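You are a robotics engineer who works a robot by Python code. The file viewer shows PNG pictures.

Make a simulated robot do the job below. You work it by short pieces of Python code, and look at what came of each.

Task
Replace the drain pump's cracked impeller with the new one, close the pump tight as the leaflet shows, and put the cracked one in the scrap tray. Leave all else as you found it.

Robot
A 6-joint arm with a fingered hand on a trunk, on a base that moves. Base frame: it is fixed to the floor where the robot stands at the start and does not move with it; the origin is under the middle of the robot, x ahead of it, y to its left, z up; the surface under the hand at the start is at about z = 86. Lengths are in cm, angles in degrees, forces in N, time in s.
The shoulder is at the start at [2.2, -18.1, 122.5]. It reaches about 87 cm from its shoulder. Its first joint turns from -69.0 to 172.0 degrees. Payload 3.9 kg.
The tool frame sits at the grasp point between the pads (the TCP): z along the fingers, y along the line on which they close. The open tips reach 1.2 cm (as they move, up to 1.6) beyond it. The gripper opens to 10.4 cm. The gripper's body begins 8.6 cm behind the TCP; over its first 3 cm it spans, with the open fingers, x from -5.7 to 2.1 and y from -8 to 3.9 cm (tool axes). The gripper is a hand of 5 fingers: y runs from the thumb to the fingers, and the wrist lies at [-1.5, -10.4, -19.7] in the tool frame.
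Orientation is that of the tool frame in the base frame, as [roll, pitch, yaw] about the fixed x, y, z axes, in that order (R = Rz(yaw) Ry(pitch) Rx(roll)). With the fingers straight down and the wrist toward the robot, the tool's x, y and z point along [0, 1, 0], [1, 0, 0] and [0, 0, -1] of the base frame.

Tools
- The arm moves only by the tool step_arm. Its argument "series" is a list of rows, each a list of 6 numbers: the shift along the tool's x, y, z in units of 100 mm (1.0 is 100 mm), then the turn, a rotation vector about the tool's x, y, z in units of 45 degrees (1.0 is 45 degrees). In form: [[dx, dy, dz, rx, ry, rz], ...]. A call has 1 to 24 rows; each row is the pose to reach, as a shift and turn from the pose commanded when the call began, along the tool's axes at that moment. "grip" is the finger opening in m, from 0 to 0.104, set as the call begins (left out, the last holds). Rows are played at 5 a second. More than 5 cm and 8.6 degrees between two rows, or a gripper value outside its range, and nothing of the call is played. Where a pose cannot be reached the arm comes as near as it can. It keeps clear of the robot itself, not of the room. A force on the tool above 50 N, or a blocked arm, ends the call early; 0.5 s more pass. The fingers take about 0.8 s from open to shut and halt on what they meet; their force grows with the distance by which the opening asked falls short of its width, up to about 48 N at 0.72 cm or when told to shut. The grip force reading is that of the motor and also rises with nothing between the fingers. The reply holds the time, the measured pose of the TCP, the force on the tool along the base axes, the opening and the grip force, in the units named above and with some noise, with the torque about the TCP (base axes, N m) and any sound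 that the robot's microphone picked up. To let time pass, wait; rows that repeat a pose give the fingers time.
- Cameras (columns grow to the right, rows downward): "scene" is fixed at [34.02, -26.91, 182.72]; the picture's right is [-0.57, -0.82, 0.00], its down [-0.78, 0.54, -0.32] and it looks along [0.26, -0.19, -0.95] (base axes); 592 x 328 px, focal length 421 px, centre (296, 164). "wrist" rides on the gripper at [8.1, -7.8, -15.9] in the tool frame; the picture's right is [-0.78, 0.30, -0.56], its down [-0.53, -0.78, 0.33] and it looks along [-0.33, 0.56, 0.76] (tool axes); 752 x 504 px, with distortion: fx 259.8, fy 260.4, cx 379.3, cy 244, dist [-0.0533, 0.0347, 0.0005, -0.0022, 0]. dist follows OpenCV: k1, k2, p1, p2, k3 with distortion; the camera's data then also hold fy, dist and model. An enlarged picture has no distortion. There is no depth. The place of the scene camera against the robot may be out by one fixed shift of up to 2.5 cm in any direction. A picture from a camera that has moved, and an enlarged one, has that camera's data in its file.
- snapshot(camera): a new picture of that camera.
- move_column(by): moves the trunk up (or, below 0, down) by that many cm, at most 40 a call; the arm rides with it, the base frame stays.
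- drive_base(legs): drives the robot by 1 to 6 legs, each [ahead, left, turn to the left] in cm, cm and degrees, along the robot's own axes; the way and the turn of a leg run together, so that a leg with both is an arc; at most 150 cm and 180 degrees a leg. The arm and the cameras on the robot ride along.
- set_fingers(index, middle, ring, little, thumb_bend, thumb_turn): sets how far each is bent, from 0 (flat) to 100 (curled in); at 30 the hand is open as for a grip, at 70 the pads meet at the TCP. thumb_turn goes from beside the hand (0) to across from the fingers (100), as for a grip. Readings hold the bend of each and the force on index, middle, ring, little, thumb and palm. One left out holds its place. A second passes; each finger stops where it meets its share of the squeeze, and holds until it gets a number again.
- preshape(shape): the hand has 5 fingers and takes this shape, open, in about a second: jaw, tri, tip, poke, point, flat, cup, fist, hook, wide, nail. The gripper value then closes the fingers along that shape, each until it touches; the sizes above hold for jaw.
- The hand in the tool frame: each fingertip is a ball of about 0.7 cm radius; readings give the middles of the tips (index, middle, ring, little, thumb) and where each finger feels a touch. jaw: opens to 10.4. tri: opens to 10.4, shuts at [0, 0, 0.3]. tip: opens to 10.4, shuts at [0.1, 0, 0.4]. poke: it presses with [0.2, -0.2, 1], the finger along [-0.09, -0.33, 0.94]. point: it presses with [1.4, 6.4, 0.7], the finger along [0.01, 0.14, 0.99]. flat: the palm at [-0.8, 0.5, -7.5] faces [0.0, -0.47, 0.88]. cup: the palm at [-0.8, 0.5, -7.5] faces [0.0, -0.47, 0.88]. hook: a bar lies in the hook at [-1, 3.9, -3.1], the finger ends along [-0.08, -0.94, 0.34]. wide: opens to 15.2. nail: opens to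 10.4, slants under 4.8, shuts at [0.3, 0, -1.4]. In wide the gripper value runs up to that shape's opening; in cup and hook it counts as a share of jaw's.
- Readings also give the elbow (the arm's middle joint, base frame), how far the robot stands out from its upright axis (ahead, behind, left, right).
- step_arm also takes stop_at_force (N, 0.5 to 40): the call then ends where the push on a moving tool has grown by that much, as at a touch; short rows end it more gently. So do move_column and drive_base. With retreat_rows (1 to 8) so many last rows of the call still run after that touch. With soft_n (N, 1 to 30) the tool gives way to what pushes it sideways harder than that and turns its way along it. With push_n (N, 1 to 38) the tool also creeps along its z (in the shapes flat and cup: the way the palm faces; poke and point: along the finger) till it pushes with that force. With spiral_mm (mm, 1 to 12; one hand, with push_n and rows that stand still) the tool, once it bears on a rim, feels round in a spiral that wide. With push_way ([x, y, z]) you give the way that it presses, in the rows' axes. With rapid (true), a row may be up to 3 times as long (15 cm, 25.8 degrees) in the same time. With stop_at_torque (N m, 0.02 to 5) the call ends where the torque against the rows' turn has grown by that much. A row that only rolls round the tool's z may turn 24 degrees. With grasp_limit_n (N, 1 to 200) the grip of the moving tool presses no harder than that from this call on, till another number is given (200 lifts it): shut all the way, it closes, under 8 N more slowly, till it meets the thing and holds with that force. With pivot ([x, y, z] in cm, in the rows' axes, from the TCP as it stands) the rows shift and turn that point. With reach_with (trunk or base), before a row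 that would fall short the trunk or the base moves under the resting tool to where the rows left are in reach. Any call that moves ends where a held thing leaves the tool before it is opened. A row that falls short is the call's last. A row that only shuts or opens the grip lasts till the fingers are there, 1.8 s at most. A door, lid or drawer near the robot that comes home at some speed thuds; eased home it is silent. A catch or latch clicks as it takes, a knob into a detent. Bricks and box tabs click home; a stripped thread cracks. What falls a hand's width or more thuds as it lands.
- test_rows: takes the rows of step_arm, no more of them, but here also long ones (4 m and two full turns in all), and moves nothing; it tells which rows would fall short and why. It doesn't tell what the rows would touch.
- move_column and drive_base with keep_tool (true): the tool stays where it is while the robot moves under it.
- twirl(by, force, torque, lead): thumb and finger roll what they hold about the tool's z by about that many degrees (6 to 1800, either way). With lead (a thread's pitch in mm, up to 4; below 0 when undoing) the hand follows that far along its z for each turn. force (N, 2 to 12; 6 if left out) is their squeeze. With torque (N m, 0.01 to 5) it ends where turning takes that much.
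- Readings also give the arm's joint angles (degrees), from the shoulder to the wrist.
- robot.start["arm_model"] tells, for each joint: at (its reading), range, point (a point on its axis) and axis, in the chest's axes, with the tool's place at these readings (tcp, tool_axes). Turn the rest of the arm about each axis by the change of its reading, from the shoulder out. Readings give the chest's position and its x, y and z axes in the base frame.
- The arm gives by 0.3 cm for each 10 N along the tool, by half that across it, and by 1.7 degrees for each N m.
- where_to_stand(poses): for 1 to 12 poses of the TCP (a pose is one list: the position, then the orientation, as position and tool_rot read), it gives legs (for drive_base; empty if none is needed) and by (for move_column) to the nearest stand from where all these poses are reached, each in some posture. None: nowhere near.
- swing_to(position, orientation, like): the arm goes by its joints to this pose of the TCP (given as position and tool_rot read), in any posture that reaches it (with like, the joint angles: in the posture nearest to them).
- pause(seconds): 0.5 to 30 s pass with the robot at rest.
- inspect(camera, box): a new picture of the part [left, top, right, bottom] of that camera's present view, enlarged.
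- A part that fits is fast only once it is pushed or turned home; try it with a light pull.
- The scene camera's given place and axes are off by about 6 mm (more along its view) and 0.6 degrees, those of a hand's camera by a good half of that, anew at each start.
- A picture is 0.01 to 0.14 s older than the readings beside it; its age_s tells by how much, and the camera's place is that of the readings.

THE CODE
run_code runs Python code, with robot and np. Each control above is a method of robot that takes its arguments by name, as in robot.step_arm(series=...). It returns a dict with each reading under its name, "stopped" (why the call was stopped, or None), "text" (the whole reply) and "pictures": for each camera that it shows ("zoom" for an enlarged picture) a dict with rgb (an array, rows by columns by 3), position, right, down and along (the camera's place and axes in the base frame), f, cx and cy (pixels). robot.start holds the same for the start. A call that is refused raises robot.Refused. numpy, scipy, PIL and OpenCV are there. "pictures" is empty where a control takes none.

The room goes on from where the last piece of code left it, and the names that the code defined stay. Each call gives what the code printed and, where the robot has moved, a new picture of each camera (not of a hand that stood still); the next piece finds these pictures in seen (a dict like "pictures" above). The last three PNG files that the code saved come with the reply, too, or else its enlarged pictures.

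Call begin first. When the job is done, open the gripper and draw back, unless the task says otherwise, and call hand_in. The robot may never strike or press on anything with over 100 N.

Request:
begin()

```text
The code runs in /workdir/runs/start0.
time_s: 0.0
position: [46.1, -21.6, 106.05]
tool_rot: [179.8, -0.2, 90.1]
wrist_force: [-0.7, -0.6, 0.1]
ft_torque: [0.0, -0.01, -0.03]
opening: 10.35
grip_force: 0.0
shape: jaw
bend: [30.0, 30.0, 30.0, 30.0, 30.0, 97.0]
finger forces: [0.1, 0.1, 0.0, 0.0, 0.0, 0.0]
fingertips: [[0.56, 5.79, 0.35], [-1.07, 5.89, 0.43], [-2.77, 5.91, -0.07], [-4.25, 5.7, -1.87], [0.0, -5.92, 0.23]]
joint angles: [39.6, 31.7, 0.0, 120.8, -144.3, 115.6, -162.7]
elbow: [21.59, -35.49, 101.91]
trunk travel left (down, up): [-33.0, 12.8]
robot x, y, heading: [0.25, -0.06, -0.2]
stands out: [53.7, 28.4, 28.4, 43.0]
chest position: [-1.71, -0.3, 122.6]
chest axes: [[0.999, 0.0001, -0.0455], [0.0, 1.0, 0.0028], [0.0455, -0.0028, 0.999]]
at 0 s; pictures: scene, wrist
```

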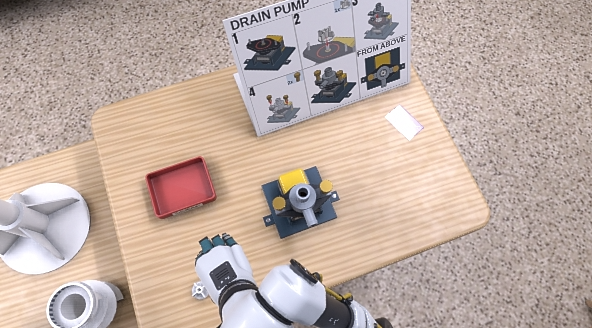

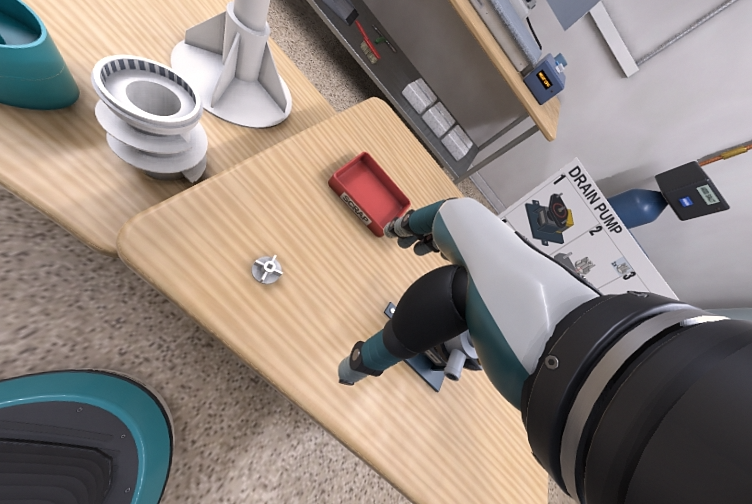

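```python
from PIL import Image
def save(p,name,scale=1):
    im=Image.fromarray(p['rgb'] if isinstance(p,dict) else p)
    if scale!=1: im=im.resize((int(im.width*scale),int(im.height*scale)),Image.LANCZOS)
    im.save(name)
print({k:(v if k not in('pictures',) else None) for k,v in robot.start.items()})
for k,p in robot.start['pictures'].items():
    print(k,{a:b for a,b in p.items() if a!='rgb'})
r=robot.inspect(camera='scene',box=[215,0,420,140]); save(r['pictures']['zoom'],'a.png')
print(r['text'], r['pictures']['zoom']['rgb'].shape)
r=robot.inspect(camera='scene',box=[250,155,350,245]); save(r['pictures']['zoom'],'b.png')
```

```text
{'stopped': None, 'text': 'time_s: 0.0\nposition: [46.1, -21.6, 106.05]\ntool_rot: [179.8, -0.2, 90.1]\nwrist_force: [-0.7, -0.6, 0.1]\nft_torque: [0.0, -0.01, -0.03]\nopening: 10.35\ngrip_force: 0.0\nshape: jaw\nbend: [30.0, 30.0, 30.0, 30.0, 30.0, 97.0]\nfinger forces: [0.1, 0.1, 0.0, 0.0, 0.0, 0.0]\nfingertips: [[0.56, 5.79, 0.35], [-1.07, 5.89, 0.43], [-2.77, 5.91, -0.07], [-4.25, 5.7, -1.87], [0.0, -5.92, 0.23]]\njoint angles: [39.6, 31.7, 0.0, 120.8, -144.3, 115.6, -162.7]\nelbow: [21.59, -35.49, 101.91]\ntrunk travel left (down, up): [-33.0, 12.8]\nrobot x, y, heading: [0.25, -0.06, -0.2]\nstands out: [53.7, 28.4, 28.4, 43.0]\nchest position: [-1.71, -0.3, 122.6]\nchest axes: [[0.999, 0.0001, -0.0455], [0.0, 1.0, 0.0028], [0.0455, -0.0028, 0.999]]', 'time_s': 0.0, 'position': [46.1, -21.6, 106.05], 'tool_rot': [179.8, -0.2, 90.1], 'wrist_force': [-0.7, -0.6, 0.1], 'ft_torque': [0.0, -0.01, -0.03], 'opening': 10.35, 'grip_force': 0.0, 'shape': 'jaw', 'bend': [30.0, 30.0, 30.0, 30.0, 30.0, 97.0], 'finger forces': [0.1, 0.1, 0.0, 0.0, 0.0, 0.0], 'fingertips': [[0.56, 5.79, 0.35], [-1.07, 5.89, 0.43], [-2.77, 5.91, -0.07], [-4.25,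 5.7, -1.87], [0.0, -5.92, 0.23]], 'joint angles': [39.6, 31.7, 0.0, 120.8, -144.3, 115.6, -162.7], 'elbow': [21.59, -35.49, 101.91], 'trunk travel left (down, up)': [-33.0, 12.8], 'robot x, y, heading': [0.25, -0.06, -0.2], 'stands out': [53.7, 28.4, 28.4, 43.0], 'chest position': [-1.71, -0.3, 122.6], 'chest axes': [[0.999, 0.0001, -0.0455], [0.0, 1.0, 0.0028], [0.0455, -0.0028, 0.999]], 'pictures': None, 'arm_model': {'at': [39.55, 31.67, 0.0, 120.75, -144.3, 115.64, -162.69], 'range': [[-66.0, 170.0], [-23.0, 147.0], [0.0, 0.0], [2.0, 144.0], [-164.0, 164.0], [-115.0, 115.0], [-172.0, 172.0]], 'point': [[3.85, -10.81, 0.13], [3.85, -17.78, 0.15], [9.24, -23.01, -6.34], [24.11, -35.22, -19.59], [30.41, -33.94, -11.73], [36.91, -22.47, 5.26], [40.43, -22.47, 1.03]], 'axis': [[-0.0001, -1.0, 0.0028], [-0.7703, -0.0017, -0.6377], [0.0, 0.0, 0.0], [-0.335, -0.8499, 0.4069], [0.3845, 0.2709, 0.8825], [-0.2299, 0.9539, -0.1927], [0.6397, -0.0011, -0.7687]], 'slides': [False, False, False, False, False, False, False], 'tcp': [48.29, -21.0, -13.94], 'tool_axes': [[-0.0013, 1.0, -0.0024], [0.9988, 0.0014, 0.0483], [0.0483, -0.0024, -0.9988]]}}
scene {'position': array([ 34.02, -26.91, 182.72]), 'right': array([-0.5734, -0.8193,  0.    ]), 'down': array([-0.7753,  0.5426, -0.3232]), 'along': array([ 0.2648, -0.1853, -0.9463]), 'f': 420.9, 'cx': 296.0, 'cy': 164.0, 'age_s': 0.076}
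wrist {'position': array([ 38.28, -13.58, 121.91]), 'right': array([ 0.2967, -0.7781,  0.5536]), 'down': array([-0.7756, -0.5346, -0.3358]), 'along': array([ 0.5572, -0.3297, -0.7621]), 'f': 259.8, 'cx': 379.3, 'cy': 244.0, 'fy': 260.4, 'dist': array([-0.0533,  0.0347,  0.0005, -0.0022,  0.    ]), 'model': 'radial', 'age_s': 0.04}
2.34 times; it has an f, cx and cy of its own (328, 592, 3)
at 0 s; pictures: a.png, b.png
```

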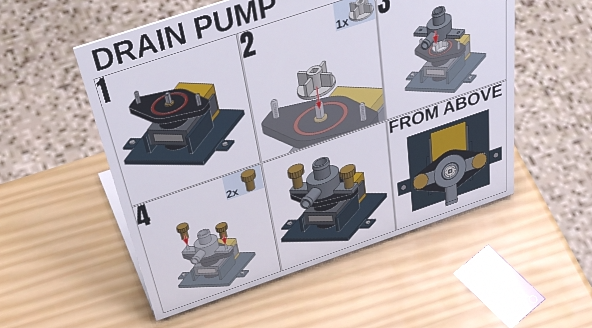

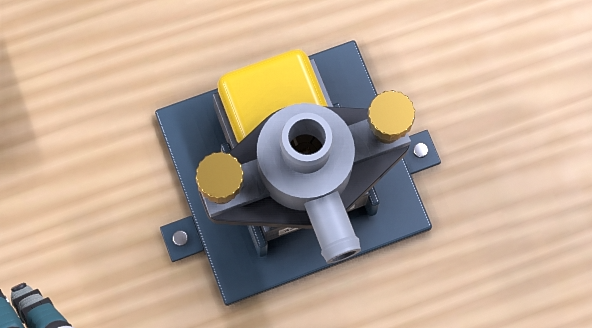

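```python
def zoom(cam,box,name=None,scale=1):
    r=robot.inspect(camera=cam,box=[int(b) for b in box]); p=r['pictures']['zoom']
    if name: save(p,name,scale)
    return p
zoom('scene',[225,15,325,75],'a.png',2)
zoom('scene',[300,0,415,65],'b.png',2)
zoom('scene',[245,62,365,135],'c.png',2)
```

```text
at 0 s; pictures: a.png, b.png, c.png
```

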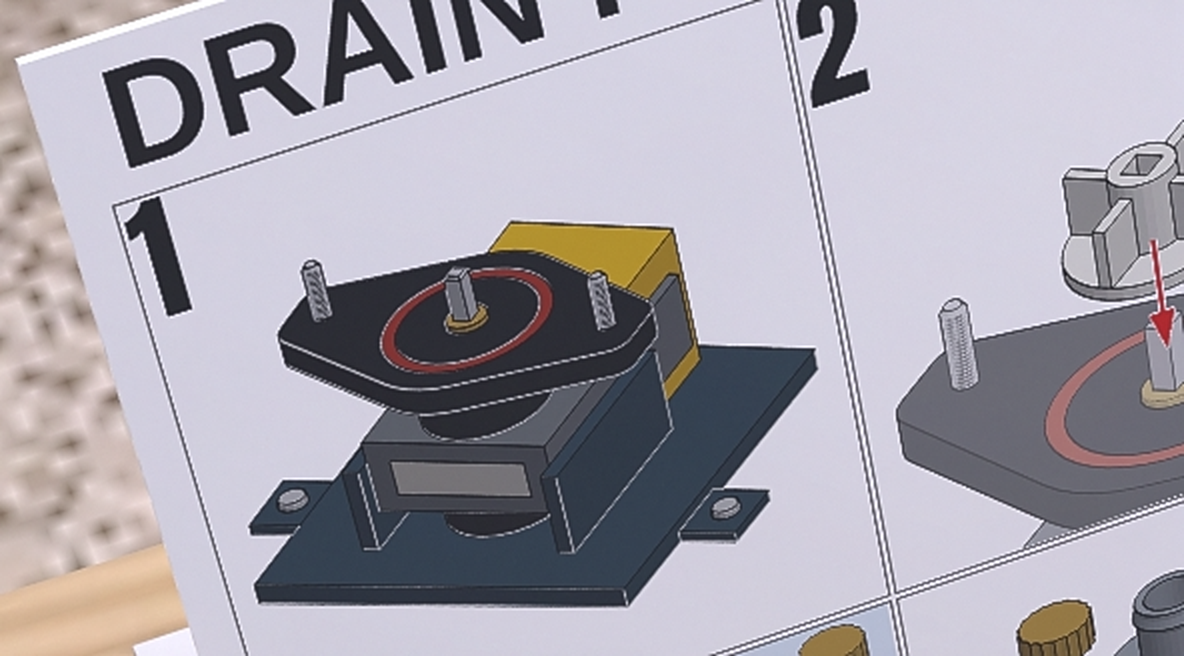

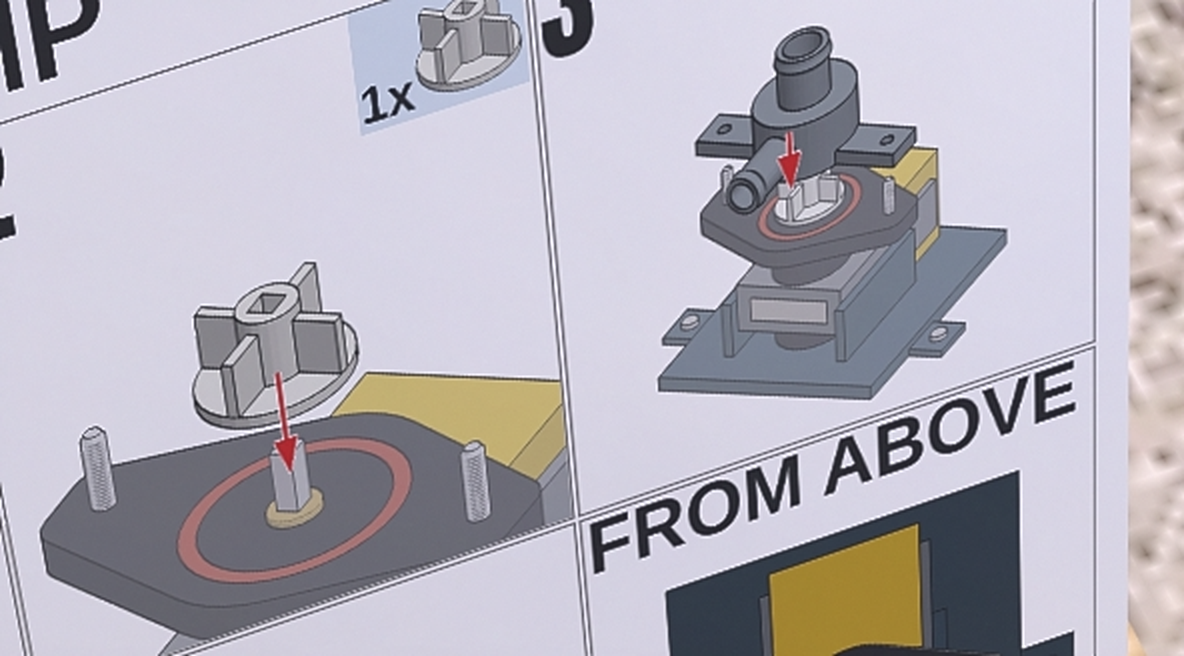

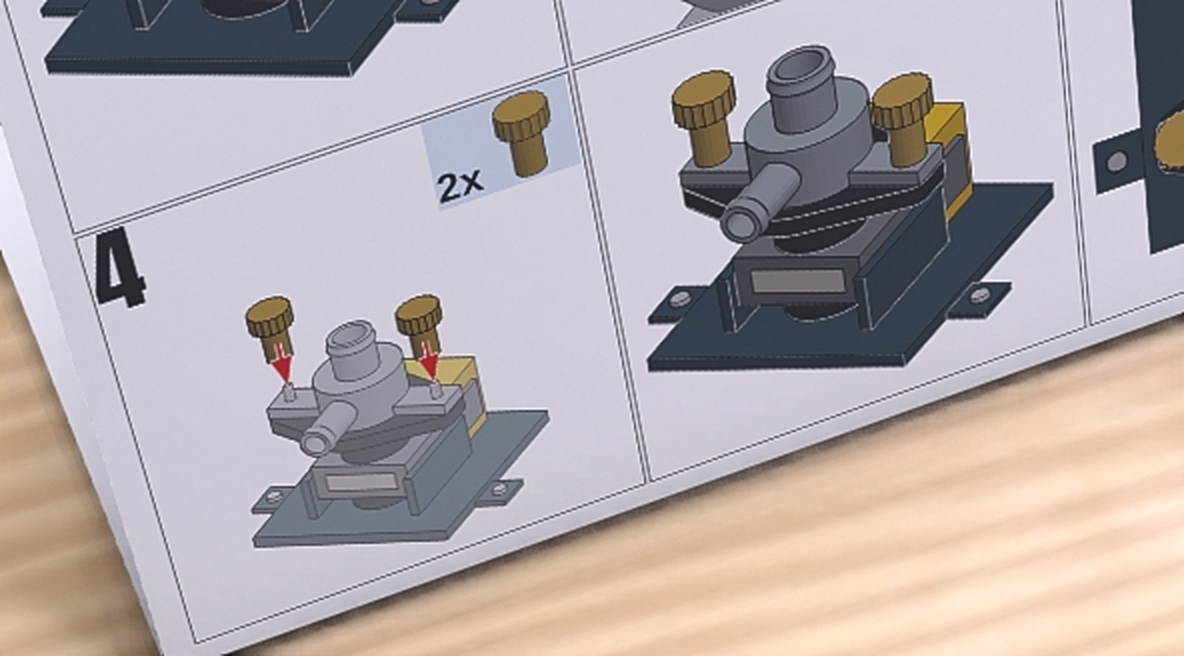

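```python
zoom('scene',[345,35,420,100],'a.png',2)
zoom('scene',[370,95,440,150],'b.png',1)
zoom('wrist',[225,240,310,298],'c.png',1)
```

```text
at 0 s; pictures: a.png, b.png, c.png
```

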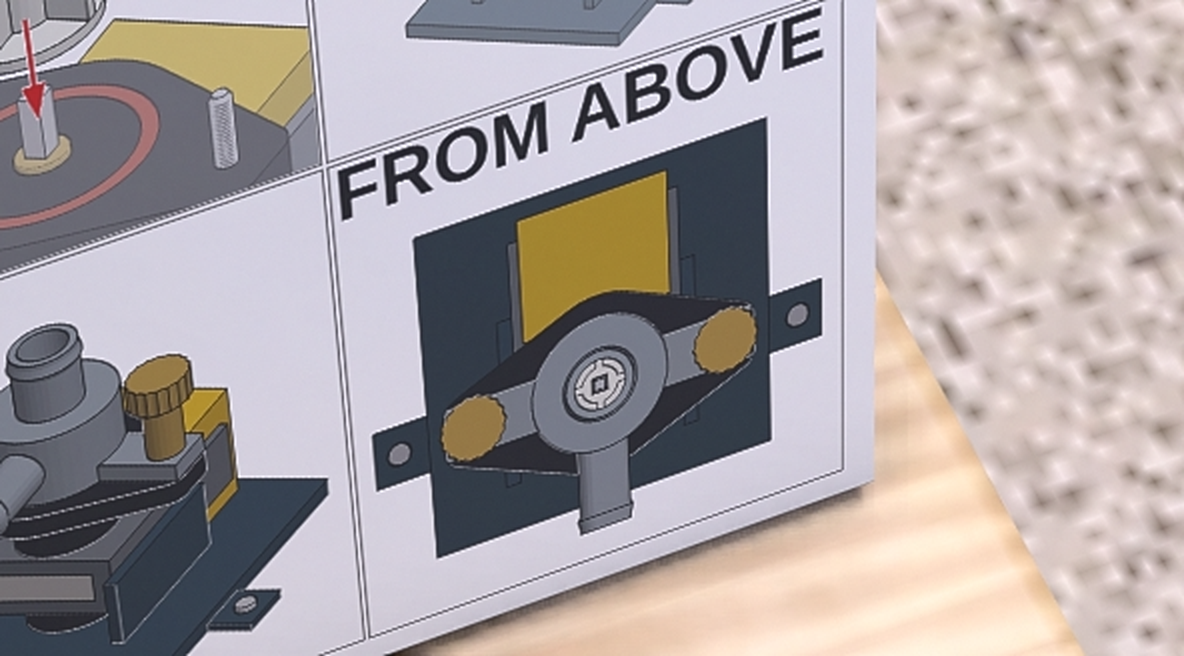

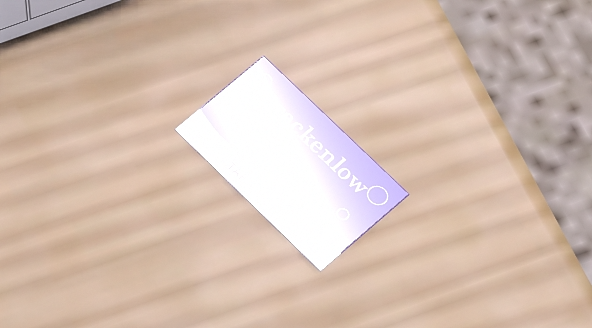

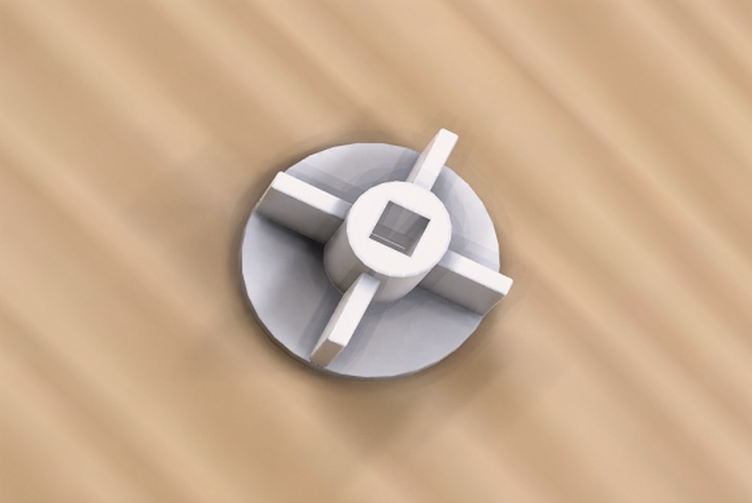

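```python
import cv2, time
from scipy.spatial.transform import Rotation as Rot
np.set_printoptions(precision=2,suppress=True)
def RofE(e): return Rot.from_euler('xyz',e,degrees=True).as_matrix()
def EofR(R): return Rot.from_matrix(R).as_euler('xyz',degrees=True)
def ray(p,u,v):
    if p.get('dist') is not None and np.any(p['dist']):
        K=np.array([[p['f'],0,p['cx']],[0,p.get('fy',p['f']),p['cy']],[0,0,1]])
        x,y=cv2.undistortPoints(np.array([[[u,v]]],float),K,np.array(p['dist']))[0,0]
    else:
        x=(u-p['cx'])/p['f']; y=(v-p['cy'])/p.get('fy',p['f'])
    d=p['along']+x*p['right']+y*p['down']
    return np.array(p['position']),d/np.linalg.norm(d)
def onz(p,u,v,z):
    o,d=ray(p,u,v); return o+d*(z-o[2])/d[2]
def proj(p,X):
    X=np.array(X,float)-p['position']
    x,y=X@p['right']/(X@p['along']),X@p['down']/(X@p['along'])
    if p.get('dist') is not None and np.any(p['dist']):
        k1,k2,p1,p2,k3=p['dist']; r2=x*x+y*y; s=1+k1*r2+k2*r2*r2+k3*r2**3
        x,y=x*s+2*p1*x*y+p2*(r2+2*x*x), y*s+p1*(r2+2*y*y)+2*p2*x*y
    return np.array([p['cx']+p['f']*x,p['cy']+p.get('fy',p['f'])*y])
def tri(rays):
    A=np.zeros((3,3));b=np.zeros(3)
    for o,d in rays:
        M=np.eye(3)-np.outer(d,d);A+=M;b+=M@o
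    X=np.linalg.solve(A,b)
    return X,[round(float(np.linalg.norm(np.cross(X-o,d))),3) for o,d in rays]
S0=robot.start['pictures']['scene'];W0=robot.start['pictures']['wrist']
print('imp',onz(S0,199,291,87),onz(W0,268,267,87.5), tri([ray(S0,199,291),ray(W0,269,266)]))
print('tray',onz(S0,181,187,87),onz(W0,370,193,87))
for n,(u,v) in dict(nutL=(279.3,203.7),nutR=(326,186.3),inlet=(303,192.5)).items(): print(n,onz(S0,u,v,96))
for n,(u,v) in dict(boltL=(268.6,220.4),boltR=(334.4,196),c1=(262,185),c2=(316,166),c3=(337,218),c4=(281,238),tb1=(92,115),tb2=(490,215),tb3=(330,288),tb4=(420,75),lf1=(258,135),lf2=(409,84)).items(): print(n,onz(S0,u,v,86))
```

```text
imp [ 48.97 -11.57  87.  ] [ 50.31 -14.98  87.5 ] (array([ 46.5 , -14.09, 100.05]), [0.593, 0.593])
tray [ 71.66 -20.14  87.  ] [ 72.35 -23.18  87.  ]
nutL [ 53.06 -35.93  96.  ]
nutR [ 50.48 -46.26  96.  ]
inlet [ 52.18 -41.44  96.  ]
boltL [ 53.39 -32.7   86.  ]
boltR [ 49.32 -48.71  86.  ]
c1 [ 61.4  -36.16  86.  ]
c2 [ 57.88 -49.53  86.  ]
c3 [ 44.74 -46.05  86.  ]
c4 [ 48.38 -32.76  86.  ]
tb1 [101.39 -11.09  86.  ]
tb2 [ 24.85 -75.71  86.  ]
tb3 [ 33.1  -35.42  86.  ]
tb4 [ 62.64 -86.55  86.  ]
lf1 [ 72.75 -42.48  86.  ]
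lf2 [ 62.24 -82.48  86.  ]
at 0 s; pictures: none, as the robot has not moved
```

```python
from scipy.optimize import least_squares
AM=robot.start['arm_model']
JI=[0,1,3,4,5,6]
def fk_chest(q):
    R=np.eye(3);t=np.zeros(3);pts=[]
    for i in range(7):
        pts.append(R@np.array(AM['point'][i])+t)
        if i==2: continue
        a=np.array(AM['axis'][i]);a/=np.linalg.norm(a);P=np.array(AM['point'][i])
        Ri=Rot.from_rotvec(a*np.radians(q[i]-AM['at'][i])).as_matrix()
        t=R@(P-Ri@P)+t;R=R@Ri
    return R@np.array(AM['tcp'])+t,R@np.array(AM['tool_axes']).T,pts
def fk(q,cp,ca):
    p,R,pts=fk_chest(q);C=np.array(ca).T
    return C@p+cp,C@R,[C@x+cp for x in pts]
st=robot.start
print(fk(st['joint angles'],np.array(st['chest position']),st['chest axes'])[:2])
lo=np.array([AM['range'][i][0] for i in JI]);hi=np.array([AM['range'][i][1] for i in JI])
def ik(p,R,cp,ca,q0):
    def f(x):
        q=np.zeros(7);q[JI]=x
        pp,RR,_=fk(q,cp,ca)
        return np.r_[pp-p,20*Rot.from_matrix(RR@R.T).as_rotvec()]
    s=least_squares(f,np.clip(np.array(q0)[JI],lo+.1,hi-.1),bounds=(lo,hi),max_nfev=60)
    q=np.zeros(7);q[JI]=s.x
    return q,np.linalg.norm(s.fun)
def Rdown(yaw): return RofE([180,0,yaw])
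for dz in (0,12):
  cp=np.array(st['chest position'])+[0,0,dz]
  for P in ([53,-43,96],[50,-15,88],[72,-23,92]):
    print(dz,P)
    for yaw in range(0,200,20):
        q,e=ik(np.array(P),Rdown(yaw),cp,st['chest axes'],st['joint angles'])
        print('  ',yaw,q.round(0),round(e,2), fk(q,cp,st['chest axes'])[2][3].round(0))
```

```text
(array([ 45.91, -21.26, 106.48]), array([[-0.  ,  1.  ,  0.01],
       [ 1.  ,  0.  , -0.  ],
       [-0.  ,  0.01, -1.  ]]))
0 [53, -43, 96]
   0 [  36.   44.    0.   90. -164.  111. -105.] 5.46 [ 18. -41. 104.]
   20 [  34.   44.    0.   93. -164.  104. -121.] 3.04 [ 17. -41. 104.]
   40 [  33.   43.    0.   93. -164.   98. -138.] 0.11 [ 17. -41. 103.]
   60 [  30.   49.    0.   91. -148.   86. -153.] 0.0 [ 15. -43. 105.]
   80 [  27.   54.    0.   87. -133.   76. -172.] 0.49 [ 13. -45. 106.]
   100 [  15.   63.    0.   95. -124.   62. -172.] 5.89 [  8. -48. 109.]
   120 [ -39.  126.    0.   92.  -85.    2. -172.] 7.74 [ 18. -45. 135.]
   140 [ -57.  143.    0.   60. -156.  -53.  -98.] 0.0 [ 26. -38. 133.]
   160 [ -66.  146.    0.   44. -154.  -73. -111.] 0.19 [ 29. -36. 130.]
   180 [ -66.  147.    0.   44. -158.  -80. -126.] 2.36 [ 29. -36. 130.]
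0 [50, -15, 88]
   0 [  25.   19.    0.  104. -164.  115.  -91.] 12.82 [ 17. -29.  95.]
   20 [  23.   20.    0.  108. -164.  110. -110.] 11.35 [ 16. -30.  94.]
   40 [  20.   20.    0.  111. -164.  100. -129.] 9.08 [ 15. -29.  94.]
   60 [  19.   18.    0.  111. -164.   93. -148.] 6.17 [ 14. -28.  93.]
   80 [  18.   16.    0.  111. -164.   89. -166.] 2.86 [ 14. -27.  93.]
   100 [  16.   18.    0.  112. -158.   86. -172.] 3.67 [ 13. -28.  93.]
   120 [  13.   26.    0.  115. -145.   80. -172.] 9.16 [ 11. -33.  94.]
   140 [   9.   35.    0.  121. -137.   74. -172.] 14.91 [  8. -37.  96.]
   160 [ -55.  147.    0.  102.  -98.  -35. -172.] 10.08 [ 27. -36. 135.]
   180 [ -55.  147.    0.   98. -117.  -42. -168.] 12.33 [ 27. -36. 135.]
0 [72, -23, 92]
   0 [  57.   19.    0.   49. -164.   86. -107.] 15.34 [ 29. -29. 107.]
   20 [  55.   18.    0.   51. -164.   77. -129.] 13.03 [ 29. -28. 106.]
   40 [  55.   17.    0.   51. -164.   71. -148.] 9.91 [ 29. -28. 106.]
   60 [  56.   16.    0.   50. -164.   67. -166.] 6.31 [ 29. -27. 106.]
   80 [  53.   15.    0.   56. -164.   67. -172.] 4.21 [ 29. -27. 104.]
   100 [  49.   15.    0.   64. -164.   68. -172.] 8.84 [ 27. -27. 102.]
   120 [  45.   14.    0.   70. -164.   69. -172.] 15.06 [ 26. -26. 101.]
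   140 [  42.   14.    0.   75. -163.   69. -172.] 21.57 [ 25. -26. 100.]
   160 [  38.   18.    0.   84. -154.   70. -172.] 28.06 [ 23. -28.  99.]
   180 [  34.   22.    0.   91. -146.   72. -172.] 34.44 [ 21. -31.  98.]
12 [53, -43, 96]
   0 [  27.   40.    0.   81. -164.   95. -103.] 6.18 [ 15. -39. 113.]
   20 [  25.   41.    0.   84. -164.   87. -119.] 4.0 [ 14. -40. 112.]
   40 [  23.   40.    0.   85. -164.   80. -135.] 1.23 [ 14. -39. 112.]
   60 [  21.   43.    0.   84. -154.   70. -154.] 0.0 [ 13. -41. 112.]
   80 [  18.   47.    0.   82. -140.   61. -172.] 1.43 [ 11. -42. 113.]
   100 [   8.   52.    0.   91. -137.   53. -172.] 7.05 [  7. -44. 115.]
   120 [  -6.   65.    0.  100. -133.   36. -172.] 12.27 [  3. -48. 120.]
   140 [ -66.  143.    0.   65. -144.  -39. -113.] 3.5 [ 28. -38. 141.]
   160 [ -66.  145.    0.   63. -151.  -48. -123.] 5.25 [ 28. -37. 142.]
   180 [ -66.  147.    0.   63. -158.  -54. -134.] 6.84 [ 29. -36. 142.]
12 [50, -15, 88]
   0 [  19.   17.    0.   90. -164.  100.  -92.] 13.65 [ 14. -28. 105.]
   20 [  15.   18.    0.   94. -164.   89. -114.] 12.33 [ 12. -28. 104.]
   40 [  13.   17.    0.   95. -164.   79. -134.] 10.01 [ 11. -28. 104.]
   60 [  11.   15.    0.   96. -164.   71. -153.] 6.94 [ 10. -27. 103.]
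   80 [  10.   13.    0.   96. -164.   67. -171.] 3.43 [  9. -26. 103.]
   100 [   8.   13.    0.  100. -164.   67. -172.] 5.55 [  8. -26. 103.]
   120 [   5.   16.    0.  105. -160.   66. -172.] 11.88 [  7. -27. 103.]
   140 [   1.   24.    0.  111. -152.   64. -172.] 18.21 [  4. -32. 104.]
   160 [ -40.  112.    0.  118. -136.   -9. -163.] 22.8 [ 13. -49. 142.]
   180 [ -66.  147.    0.   92. -113.  -42. -172.] 15.47 [ 29. -36. 142.]
12 [72, -23, 92]
   0 [  60.   16.    0.   21. -164.   60. -114.] 15.31 [ 30. -27. 120.]
   20 [  68.   15.    0.    2. -164.   39. -140.] 12.68 [ 32. -26. 124.]
   40 [  68.   14.    0.    2. -164.   33. -158.] 9.29 [ 33. -26. 124.]
   60 [  68.   12.    0.    2. -164.   31. -172.] 5.62 [ 33. -25. 124.]
   80 [  48.   13.    0.   42. -164.   48. -172.] 5.11 [ 27. -26. 114.]
   100 [  43.   13.    0.   52. -164.   51. -172.] 10.0 [ 25. -26. 112.]
   120 [  39.   13.    0.   60. -164.   53. -172.] 16.17 [ 24. -26. 110.]
   140 [  36.   13.    0.   66. -164.   54. -172.] 22.63 [ 22. -26. 109.]
   160 [  33.   13.    0.   71. -164.   54. -172.] 29.21 [ 21. -26. 108.]
   180 [  30.   14.    0.   77. -164.   54. -172.] 35.85 [ 20. -26. 107.]
at 0 s; pictures: none, as the robot has not moved
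```

```python
qf=[30,45,0,90,30,-86,20]
for dz in (0,8):
  cp=np.array(st['chest position'])+[0,0,dz]
  for P in ([53,-43,96],[53,-43,108],[50,-15,88],[72,-23,92]):
    print(dz,P)
    q=qf
    for yaw in range(-30,200,30):
        q,e=ik(np.array(P),Rdown(yaw),cp,st['chest axes'],qf)
        print('  ',yaw,q.round(0),round(e,2), fk(q,cp,st['chest axes'])[2][3].round(0))
```

```text
0 [53, -43, 96]
   -30 [  56.   11.    0.   52.  -33. -115.   97.] 1.76 [ 30. -25. 105.]
   0 [  44.   13.    0.   77.  -29. -110.   69.] 0.0 [ 26. -26. 100.]
   30 [  36.   19.    0.   92.  -13. -102.   47.] 0.0 [ 22. -29.  98.]
   60 [ 29.  30.   0. 100.  12. -94.  29.] 0.0 [ 18. -34.  98.]
   90 [ 27.  41.   0. 100.  40. -85.   7.] 0.0 [ 15. -40. 101.]
   120 [ 33.  45.   0.  90.  63. -87. -26.] 0.0 [ 17. -41. 104.]
   150 [  47.   40.    0.   71.   68. -104.  -60.] 0.0 [ 22. -39. 106.]
   180 [  76.   30.    0.   24.   44. -115. -107.] 0.65 [ 30. -35. 117.]
0 [53, -43, 108]
   -30 [  88.   11.    0.   11.  -36. -115.   99.] 4.45 [ 35. -25. 123.]
   0 [  57.   13.    0.   75.  -36. -115.   59.] 2.0 [ 30. -25. 106.]
   30 [  51.   19.    0.   92.  -16. -115.   38.] 0.02 [ 28. -29. 104.]
   60 [  46.   30.    0.  101.   13. -110.   24.] 0.0 [ 24. -35. 104.]
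   90 [  43.   42.    0.  101.   43. -102.    8.] 0.0 [ 20. -40. 106.]
   120 [  48.   46.    0.   91.   64. -102.  -20.] 0.0 [ 21. -42. 109.]
   150 [  60.   41.    0.   73.   70. -115.  -51.] 0.32 [ 25. -40. 112.]
   180 [  55.   45.    0.   76.   82. -115.  -72.] 5.44 [ 23. -41. 111.]
0 [50, -15, 88]
   -30 [  37.  -23.    0.   67.  -56. -115.  114.] 3.16 [22. -5. 99.]
   0 [  34.  -23.    0.   74.  -58. -109.   85.] 1.19 [21. -5. 98.]
   30 [ 27. -23.   0.  89. -52. -95.  53.] 2.15 [17. -5. 96.]
   60 [ 20. -23.   0. 102. -38. -86.  21.] 1.06 [14. -5. 94.]
   90 [ 19. -18.   0. 110. -16. -88.  -6.] 0.0 [14. -8. 93.]
   120 [ 21.  -6.   0. 111.  12. -97. -25.] 0.0 [ 15. -15.  92.]
   150 [  27.    3.    0.  105.   36. -105.  -44.] 0.0 [ 18. -20.  94.]
   180 [  34.    5.    0.   93.   48. -115.  -67.] 0.67 [ 22. -21.  96.]
0 [72, -23, 92]
   -30 [ 79.  -8.   0.   5. -32. -89. 128.] 7.34 [ 35. -13. 118.]
   0 [ 78.  -9.   0.   3. -40. -78. 105.] 3.86 [ 35. -13. 117.]
   30 [ 78.  -7.   0.   3. -39. -67.  79.] 0.43 [ 35. -14. 117.]
   60 [ 61.  -5.   0.  40. -24. -68.  36.] 0.0 [ 32. -15. 108.]
   90 [ 59.   0.   0.  48.   0. -68.  -0.] 0.0 [ 31. -18. 107.]
   120 [ 69.   5.   0.  33.  24. -69. -37.] 0.0 [ 34. -21. 112.]
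   150 [ 78.   8.   0.  17.  36. -73. -71.] 2.7 [ 35. -23. 117.]
   180 [ 78.   8.   0.  18.  37. -84. -96.] 6.24 [ 35. -22. 117.]
8 [53, -43, 96]
   -30 [  49.   11.    0.   51.  -29. -111.  104.] 0.0 [ 28. -24. 110.]
   0 [  38.   12.    0.   72.  -27. -101.   76.] 0.0 [ 23. -25. 106.]
   30 [ 29.  17.   0.  87. -14. -92.  52.] 0.0 [ 19. -28. 104.]
   60 [ 23.  27.   0.  95.   9. -82.  30.] 0.0 [ 15. -33. 104.]
   90 [ 21.  37.   0.  95.  36. -75.   3.] 0.0 [ 13. -38. 106.]
   120 [ 27.  41.   0.  84.  59. -79. -32.] 0.0 [ 15. -40. 109.]
   150 [ 42.  37.   0.  64.  65. -96. -68.] 0.0 [ 21. -38. 112.]
   180 [  70.   29.    0.   20.   44. -106. -113.] 0.22 [ 30. -34. 122.]
8 [53, -43, 108]
   -30 [  61.   11.    0.   48.  -36. -115.   95.] 3.15 [ 31. -25. 116.]
   0 [  48.   14.    0.   78.  -30. -114.   66.] 0.0 [ 27. -26. 110.]
   30 [  40.   19.    0.   93.  -14. -107.   44.] 0.0 [ 24. -29. 108.]
   60 [  34.   30.    0.  102.   13. -100.   28.] 0.0 [ 20. -35. 108.]
   90 [ 31.  43.   0. 102.  42. -90.   8.] 0.0 [ 16. -41. 111.]
   120 [ 37.  46.   0.  91.  64. -92. -23.] 0.0 [ 18. -42. 113.]
   150 [  51.   41.    0.   73.   69. -108.  -57.] 0.0 [ 23. -40. 116.]
   180 [  54.   39.    0.   66.   71. -115.  -83.] 3.5 [ 24. -39. 117.]
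8 [50, -15, 88]
   -30 [  40.  -20.    0.   52.  -45. -114.  126.] 0.0 [ 23.  -7. 107.]
   0 [ 28. -23.   0.  67. -58. -99.  94.] 0.0 [ 18.  -5. 104.]
   30 [ 20. -23.   0.  82. -54. -83.  63.] 0.73 [ 14.  -5. 102.]
   60 [ 13. -22.   0.  94. -40. -72.  29.] 0.0 [ 11.  -6. 101.]
   90 [ 12. -15.   0. 102. -14. -74.  -3.] 0.0 [ 11.  -9. 100.]
   120 [ 15.  -5.   0. 103.  13. -83. -28.] 0.0 [ 12. -15.  99.]
   150 [ 22.   2.   0.  96.  34. -94. -51.] 0.0 [ 16. -20. 100.]
   180 [  32.    4.    0.   82.   42. -107.  -77.] 0.0 [ 21. -20. 103.]
8 [72, -23, 92]
   -30 [ 72.  -8.   0.   4. -33. -81. 132.] 8.46 [ 34. -14. 122.]
   0 [ 71.  -8.   0.   3. -41. -70. 109.] 5.11 [ 34. -13. 121.]
   30 [ 70.  -7.   0.   3. -43. -58.  85.] 1.77 [ 34. -14. 121.]
   60 [ 61.  -4.   0.  24. -27. -53.  44.] 0.0 [ 32. -16. 116.]
   90 [ 59.   0.   0.  34.   0. -53.  -0.] 0.0 [ 31. -18. 114.]
   120 [ 70.   5.   0.  16.  27. -53. -44.] 0.78 [ 34. -21. 121.]
   150 [ 71.   7.   0.  17.  37. -65. -75.] 3.94 [ 34. -22. 121.]
   180 [  72.    7.    0.   18.   37.  -77. -100.] 7.37 [ 34. -22. 122.]
at 0 s; pictures: none, as the robot has not moved
```

```python
def show(r,keys=('position','tool_rot','wrist_force','ft_torque','opening','grip_force','finger forces','joint angles')):
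    print('t',r.get('time_s'),'stopped:',r.get('stopped'),{k:r.get(k) for k in keys})
r=robot.move_column(by=9); print(r['text'])
cp=np.array(r['chest position']);ca=r['chest axes']
q,e=ik(np.array([48,-25,112]),Rdown(90),cp,ca,qf);print(q,e)
try:
    r=robot.swing_to(position=[48,-25,112],orientation=[180,0,90],like=[float(x) for x in q]);print(r['text'])
except robot.Refused as ex: print('refused',ex)
```

```text
time_s: 1.7
position: [46.07, -21.58, 114.98]
tool_rot: [179.7, -0.1, 90.1]
wrist_force: [0.4, 0.2, -0.7]
ft_torque: [0.03, -0.02, 0.0]
opening: 10.35
grip_force: 0.1
shape: jaw
bend: [30.0, 30.0, 30.0, 30.0, 30.0, 97.0]
finger forces: [0.0, 0.1, 0.1, 0.0, 0.0, 0.0]
fingertips: [[0.56, 5.79, 0.35], [-1.07, 5.89, 0.43], [-2.77, 5.91, -0.07], [-4.25, 5.7, -1.87], [0.0, -5.92, 0.23]]
joint angles: [37.2, 30.4, 0.0, 119.0, -146.3, 114.5, -164.5]
elbow: [20.74, -34.74, 110.74]
trunk travel left (down, up): [-42.0, 3.8]
robot x, y, heading: [0.25, -0.06, -0.2]
stands out: [53.6, 28.4, 28.4, 42.3]
chest position: [-2.86, -0.33, 131.76]
chest axes: [[1.0, 0.0, -0.0055], [0.0, 1.0, 0.0029], [0.0055, -0.0029, 1.0]]
[  31.7     6.8     0.    121.89    7.59 -115.      4.04] 0.48712747737298334
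time_s: 9.0
position: [48.12, -25.1, 112.02]
tool_rot: [179.9, -0.1, 90.3]
wrist_force: [0.5, -0.7, 0.3]
ft_torque: [0.0, -0.02, 0.01]
opening: 10.36
grip_force: 0.1
shape: jaw
bend: [30.0, 30.0, 30.0, 30.0, 30.0, 97.0]
finger forces: [0.0, 0.1, 0.0, 0.1, 0.0, 0.0]
fingertips: [[0.56, 5.79, 0.35], [-1.07, 5.89, 0.43], [-2.77, 5.91, -0.07], [-4.25, 5.7, -1.87], [0.0, -5.92, 0.23]]
joint angles: [-30.5, 142.5, 0.0, 127.4, 34.9, -23.5, 111.7]
elbow: [16.94, -38.36, 152.66]
trunk travel left (down, up): [-42.0, 3.8]
robot x, y, heading: [0.25, -0.06, -0.2]
stands out: [55.6, 28.4, 28.4, 46.4]
chest position: [-2.79, -0.4, 131.43]
chest axes: [[1.0, 0.0, -0.0056], [0.0, 1.0, 0.003], [0.0056, -0.003, 1.0]]
at 9 s; pictures: scene, wrist
```

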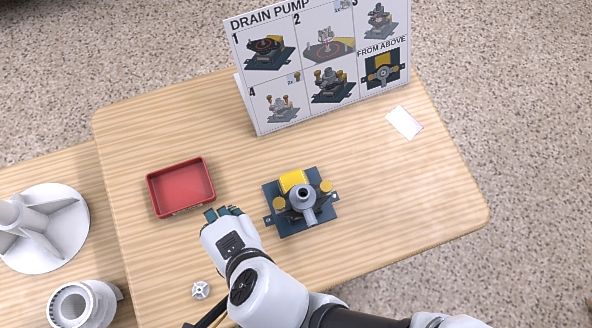

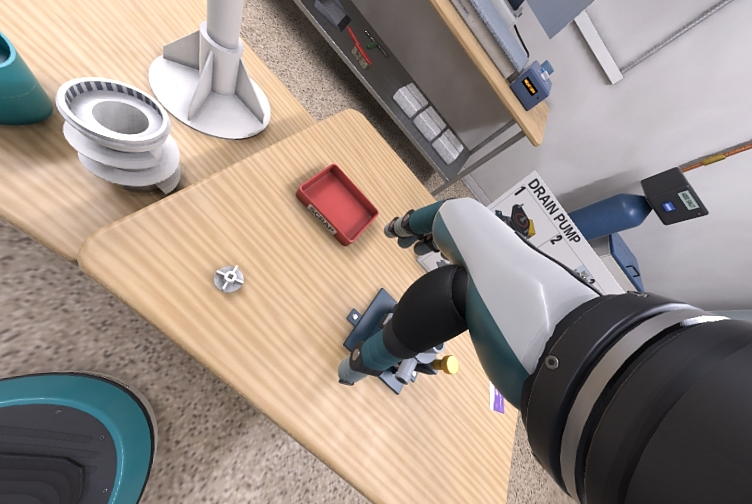

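```python
W1=seen['wrist']
last=r
cp=np.array(r['chest position']);ca=r['chest axes'];qu=r['joint angles']
for P in ([53,-43,96],[53,-43,108],[50,-15,88]):
    print(P)
    for yaw in range(-30,200,30):
        q,e=ik(np.array(P),Rdown(yaw),cp,ca,qu)
        print('  ',yaw,q.round(0),round(e,2), fk(q,cp,ca)[2][3].round(0))
for P in ([50,-28,108],[52,-30,110],[50,-25,106]):
    print(P,ik(np.array(P),Rdown(90),cp,ca,qf))
print(tri([ray(W0,269.5,266.5),ray(W1,230.5,276)]))
```

```text
[53, -43, 96]
   -30 [-59. 147.   0. 100.  87. -38. 171.] 8.66 [ 27. -36. 143.]
   0 [-61. 147.   0. 100.  68. -38. 161.] 4.81 [ 27. -36. 142.]
   30 [-63. 147.   0.  98.  54. -35. 147.] 0.61 [ 27. -36. 141.]
   60 [-62. 136.   0.  95.  24. -23. 138.] 0.0 [ 24. -41. 140.]
   90 [-61. 131.   0.  85. -14.  -3. 146.] 2.26 [ 22. -43. 140.]
   120 [-66. 132.   0.  81.  52.  24.  56.] 0.32 [ 23. -43. 138.]
   150 [-66. 131.   0.  74.  29.  39.  51.] 3.45 [ 22. -43. 138.]
   180 [-66. 133.   0.  68.  15.  52.  39.] 6.27 [ 23. -42. 138.]
[53, -43, 108]
   -30 [-43. 147.   0. 104. 100. -49. 157.] 8.29 [ 22. -36. 150.]
   0 [-44. 147.   0. 106.  82. -46. 146.] 4.43 [ 23. -36. 149.]
   30 [-45. 147.   0. 105.  72. -41. 127.] 0.25 [ 23. -36. 149.]
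   60 [-41. 133.   0. 106.  53. -30. 106.] 0.0 [ 18. -42. 147.]
   90 [-39. 128.   0. 102.  70. -11.  59.] 0.0 [ 16. -44. 145.]
   120 [-37. 130.   0. 104. 106.  -4.   1.] 3.9 [ 16. -44. 147.]
   150 [-61. 133.   0.  59.  18.  61.  68.] 0.0 [ 22. -42. 140.]
   180 [-66. 137.   0.  49.  14.  78.  48.] 2.11 [ 25. -41. 139.]
[50, -15, 88]
   -30 [-59. 147.   0. 117.  84. -11. 172.] 22.18 [ 26. -36. 143.]
   0 [-60. 147.   0. 116.  53. -17. 172.] 19.4 [ 27. -36. 143.]
   30 [-61. 147.   0. 116.  23. -26. 172.] 15.99 [ 27. -36. 142.]
   60 [-65. 147.   0. 116.  -5. -37. 172.] 12.33 [ 28. -36. 140.]
   90 [-66. 147.   0. 111. -28. -34. 172.] 9.88 [ 28. -36. 140.]
   120 [-66. 147.   0. 106. -52. -32. 172.] 9.8 [ 28. -36. 140.]
   150 [-66. 147.   0. 102. -77. -34. 172.] 11.81 [ 28. -36. 140.]
   180 [-66. 147.   0. 104.  56.  35.   8.] 10.83 [ 28. -36. 140.]
[50, -28, 108] (array([  28.54,   13.4 ,    0.  ,  116.43,   13.85, -107.  ,    6.17]), np.float64(2.874871805740991e-14))
[52, -30, 110] (array([  33.36,   16.84,    0.  ,  111.59,   17.57, -106.76,    6.37]), np.float64(5.43666556159301e-10))
[50, -25, 106] (array([  26.88,    5.42,    0.  ,  115.84,    5.53, -105.36,    2.43]), np.float64(1.1818402472226172e-13))
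(array([ 50.82, -15.13,  86.55]), [0.025, 0.025])
at 9 s; pictures: none, as the robot has not moved
```

```python
q,e=ik(np.array([51,-28,109]),Rdown(90),cp,ca,qf);print(q,e)
try:
    r=robot.swing_to(position=[51,-28,109],orientation=[180,0,90],like=[float(x) for x in q]);print(r['text']);last=r
except robot.Refused as ex: print('refused',ex)
```

```text
[  31.25   12.74    0.    114.27   13.31 -107.66    5.44] 1.1144972715141976e-14
time_s: 10.1
position: [50.99, -27.94, 108.99]
tool_rot: [-179.9, -0.3, 89.7]
wrist_force: [0.7, -0.4, 0.3]
ft_torque: [-0.01, -0.02, 0.0]
opening: 10.36
grip_force: 0.1
shape: jaw
bend: [30.0, 30.0, 30.0, 30.0, 30.0, 97.0]
finger forces: [0.0, 0.0, 0.0, 0.0, 0.0, 0.1]
fingertips: [[0.56, 5.79, 0.35], [-1.07, 5.89, 0.43], [-2.77, 5.91, -0.07], [-4.25, 5.7, -1.87], [0.0, -5.92, 0.23]]
joint angles: [-37.9, 141.2, 0.0, 118.2, 29.7, -19.0, 113.9]
elbow: [19.57, -39.2, 150.24]
trunk travel left (down, up): [-42.0, 3.8]
robot x, y, heading: [0.25, -0.06, -0.2]
stands out: [58.6, 28.4, 28.4, 46.9]
chest position: [-2.77, -0.43, 131.43]
chest axes: [[1.0, 0.0, -0.0057], [0.0, 1.0, 0.0033], [0.0057, -0.0033, 1.0]]
at 10 s; pictures: scene, wrist
```

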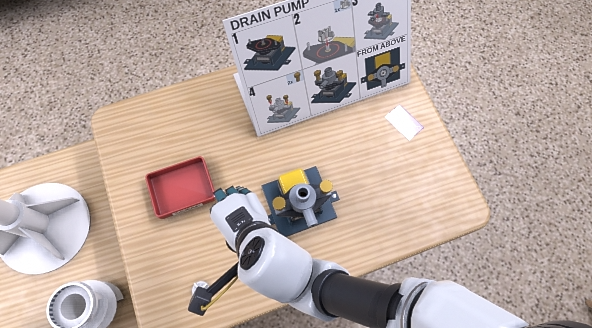

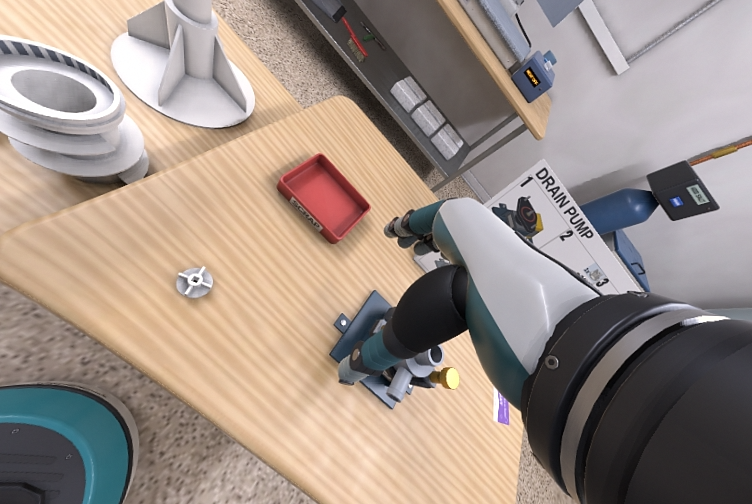

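```python
W2=seen['wrist']
cp=np.array(last['chest position']);ca=last['chest axes'];qu=np.array(last['joint angles'])
def sweep(q0,q1):
    P=[fk(q0+(q1-q0)*s,cp,ca)[0] for s in np.linspace(0,1,11)]
    a,b=P[0],P[-1]
    dev=[np.linalg.norm(p-(a+np.clip((p-a)@(b-a)/max(1e-9,(b-a)@(b-a)),0,1)*(b-a))) for p in P]
    return np.array(P),max(dev)
for P,yaw in (([51,-28,109],90),([48,-45,112],30),([48,-45,112],60),([45,-50,112],60),([45,-50,112],10)):
    q,e=ik(np.array(P),Rdown(yaw),cp,ca,qf);PP,d=sweep(qu,q);print(P,yaw,q,round(e,2),d);print(PP[::2].round(0).tolist())
def rows_to(p,R,p0,R0,step=4.0,astep=7.5,nmin=1):
    dp=R0.T@(np.array(p,float)-p0);rv=Rot.from_matrix(R0.T@R).as_rotvec(degrees=True)
    n=int(max(nmin,np.ceil(np.linalg.norm(dp)/step),np.ceil(np.linalg.norm(rv)/astep)))
    return [list(map(float,np.r_[dp/10,rv/45]*(i+1)/n)) for i in range(n)]
p0=np.array(last['position']);R0=RofE(last['tool_rot'])
for P,yaw in (([53,-43,108],10),([53,-43,100],130)):
    print(robot.test_rows(series=rows_to(P,Rdown(yaw),p0,R0,10,30))['text'])
```

```text
[51, -28, 109] 90 [  31.25   12.68    0.    114.32   13.23 -107.71    5.41] 0.0 24.714204860338146
[[51.0, -28.0, 109.0], [53.0, -41.0, 117.0], [50.0, -50.0, 117.0], [48.0, -51.0, 113.0], [49.0, -43.0, 108.0], [51.0, -28.0, 109.0]]
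[48, -45, 112] 30 [  35.57   26.61    0.    102.15   -6.09 -114.56   45.03] 0.0 18.66719575464876
[[51.0, -28.0, 109.0], [55.0, -42.0, 120.0], [52.0, -55.0, 125.0], [47.0, -61.0, 122.0], [46.0, -57.0, 115.0], [48.0, -45.0, 112.0]]
[48, -45, 112] 60 [  26.81   42.94    0.    110.94   25.82 -102.65   35.73] 0.0 12.544552368294049
[[51.0, -28.0, 109.0], [54.0, -40.0, 118.0], [51.0, -50.0, 121.0], [48.0, -55.0, 120.0], [47.0, -53.0, 115.0], [48.0, -45.0, 112.0]]
[45, -50, 112] 60 [  8.78  71.65   0.   113.42  47.36 -81.82  51.16] 0.0 9.018663470872331
[[51.0, -28.0, 109.0], [53.0, -37.0, 115.0], [52.0, -45.0, 118.0], [49.0, -51.0, 118.0], [46.0, -52.0, 116.0], [45.0, -50.0, 112.0]]
[45, -50, 112] 10 [  33.73   31.85    0.     97.49   -9.47 -115.     59.23] 1.69 18.101038952750994
[[51.0, -28.0, 109.0], [55.0, -42.0, 121.0], [52.0, -56.0, 126.0], [46.0, -63.0, 124.0], [44.0, -62.0, 117.0], [46.0, -51.0, 111.0]]
would fall short: row 2, 3 (row 2: joint 2 at its end (1 is at the shoulder); short by 2.4 cm and 14.0 degrees; another posture of the arm reaches the last pose; with reach_with the robot looks for a place from which the rows are in reach)
fingertips at the last pose, as now bent (base frame): [[54.7, -48.7, 107.8], [53.1, -49.1, 107.7], [51.4, -49.4, 108.1], [49.9, -49.4, 110.0], [52.0, -37.2, 107.9]]
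would fall short: row 2 (row 2: the arm can't take that pose from this posture; short by 7.8 cm and 17.0 degrees; another posture of the arm reaches the last pose; with reach_with the robot looks for a place from which the rows are in reach)
fingertips at the last pose, as now bent (base frame): [[57.1, -38.9, 99.8], [58.3, -40.1, 99.7], [59.4, -41.4, 100.1], [60.2, -42.7, 102.0], [48.6, -46.9, 99.9]]
at 10 s; pictures: scene, wrist
```

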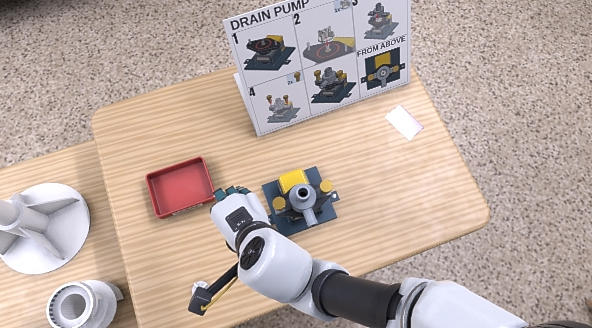

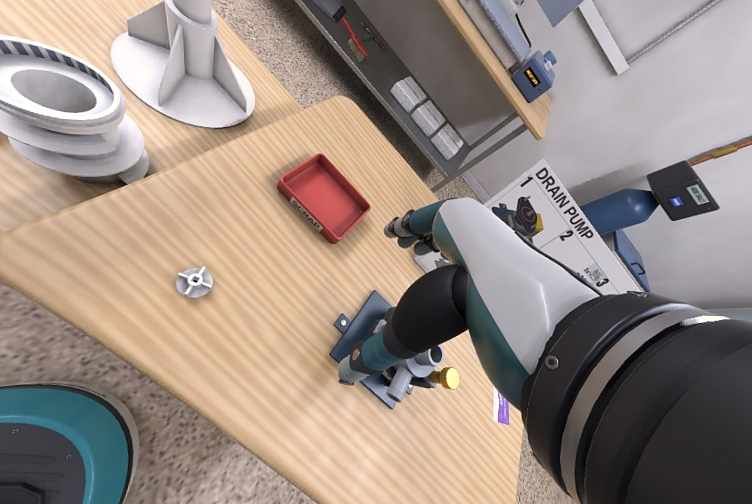

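```python
q,e=ik(np.array([48,-45,112]),Rdown(60),cp,ca,qf);print(q,e)
try:
    r=robot.swing_to(position=[48,-45,112],orientation=[180,0,60],like=[float(x) for x in q]);print(r['text']);last=r
except robot.Refused as ex: print('refused',ex)
```

```text
[  26.81   42.94    0.    110.94   25.82 -102.65   35.73] 9.494752432494022e-14
time_s: 15.2
position: [47.92, -45.02, 111.93]
tool_rot: [-179.9, 0.2, 60.0]
wrist_force: [-0.1, -0.1, 0.0]
ft_torque: [0.0, -0.03, 0.02]
opening: 10.36
grip_force: 0.0
shape: jaw
bend: [30.0, 30.0, 30.0, 30.0, 30.0, 97.0]
finger forces: [0.0, 0.1, 0.0, 0.0, 0.1, 0.0]
fingertips: [[0.56, 5.79, 0.35], [-1.07, 5.89, 0.43], [-2.77, 5.91, -0.07], [-4.25, 5.7, -1.87], [0.0, -5.92, 0.23]]
joint angles: [26.4, 42.4, 0.0, 111.5, 25.1, -103.1, 35.8]
elbow: [14.67, -40.15, 111.58]
trunk travel left (down, up): [-42.0, 3.8]
robot x, y, heading: [0.25, -0.06, -0.2]
stands out: [54.5, 28.4, 28.4, 52.5]
chest position: [-2.65, -0.46, 131.84]
chest axes: [[1.0, 0.0, -0.0049], [0.0, 1.0, 0.0035], [0.0049, -0.0035, 1.0]]
at 15 s; pictures: scene, wrist
```

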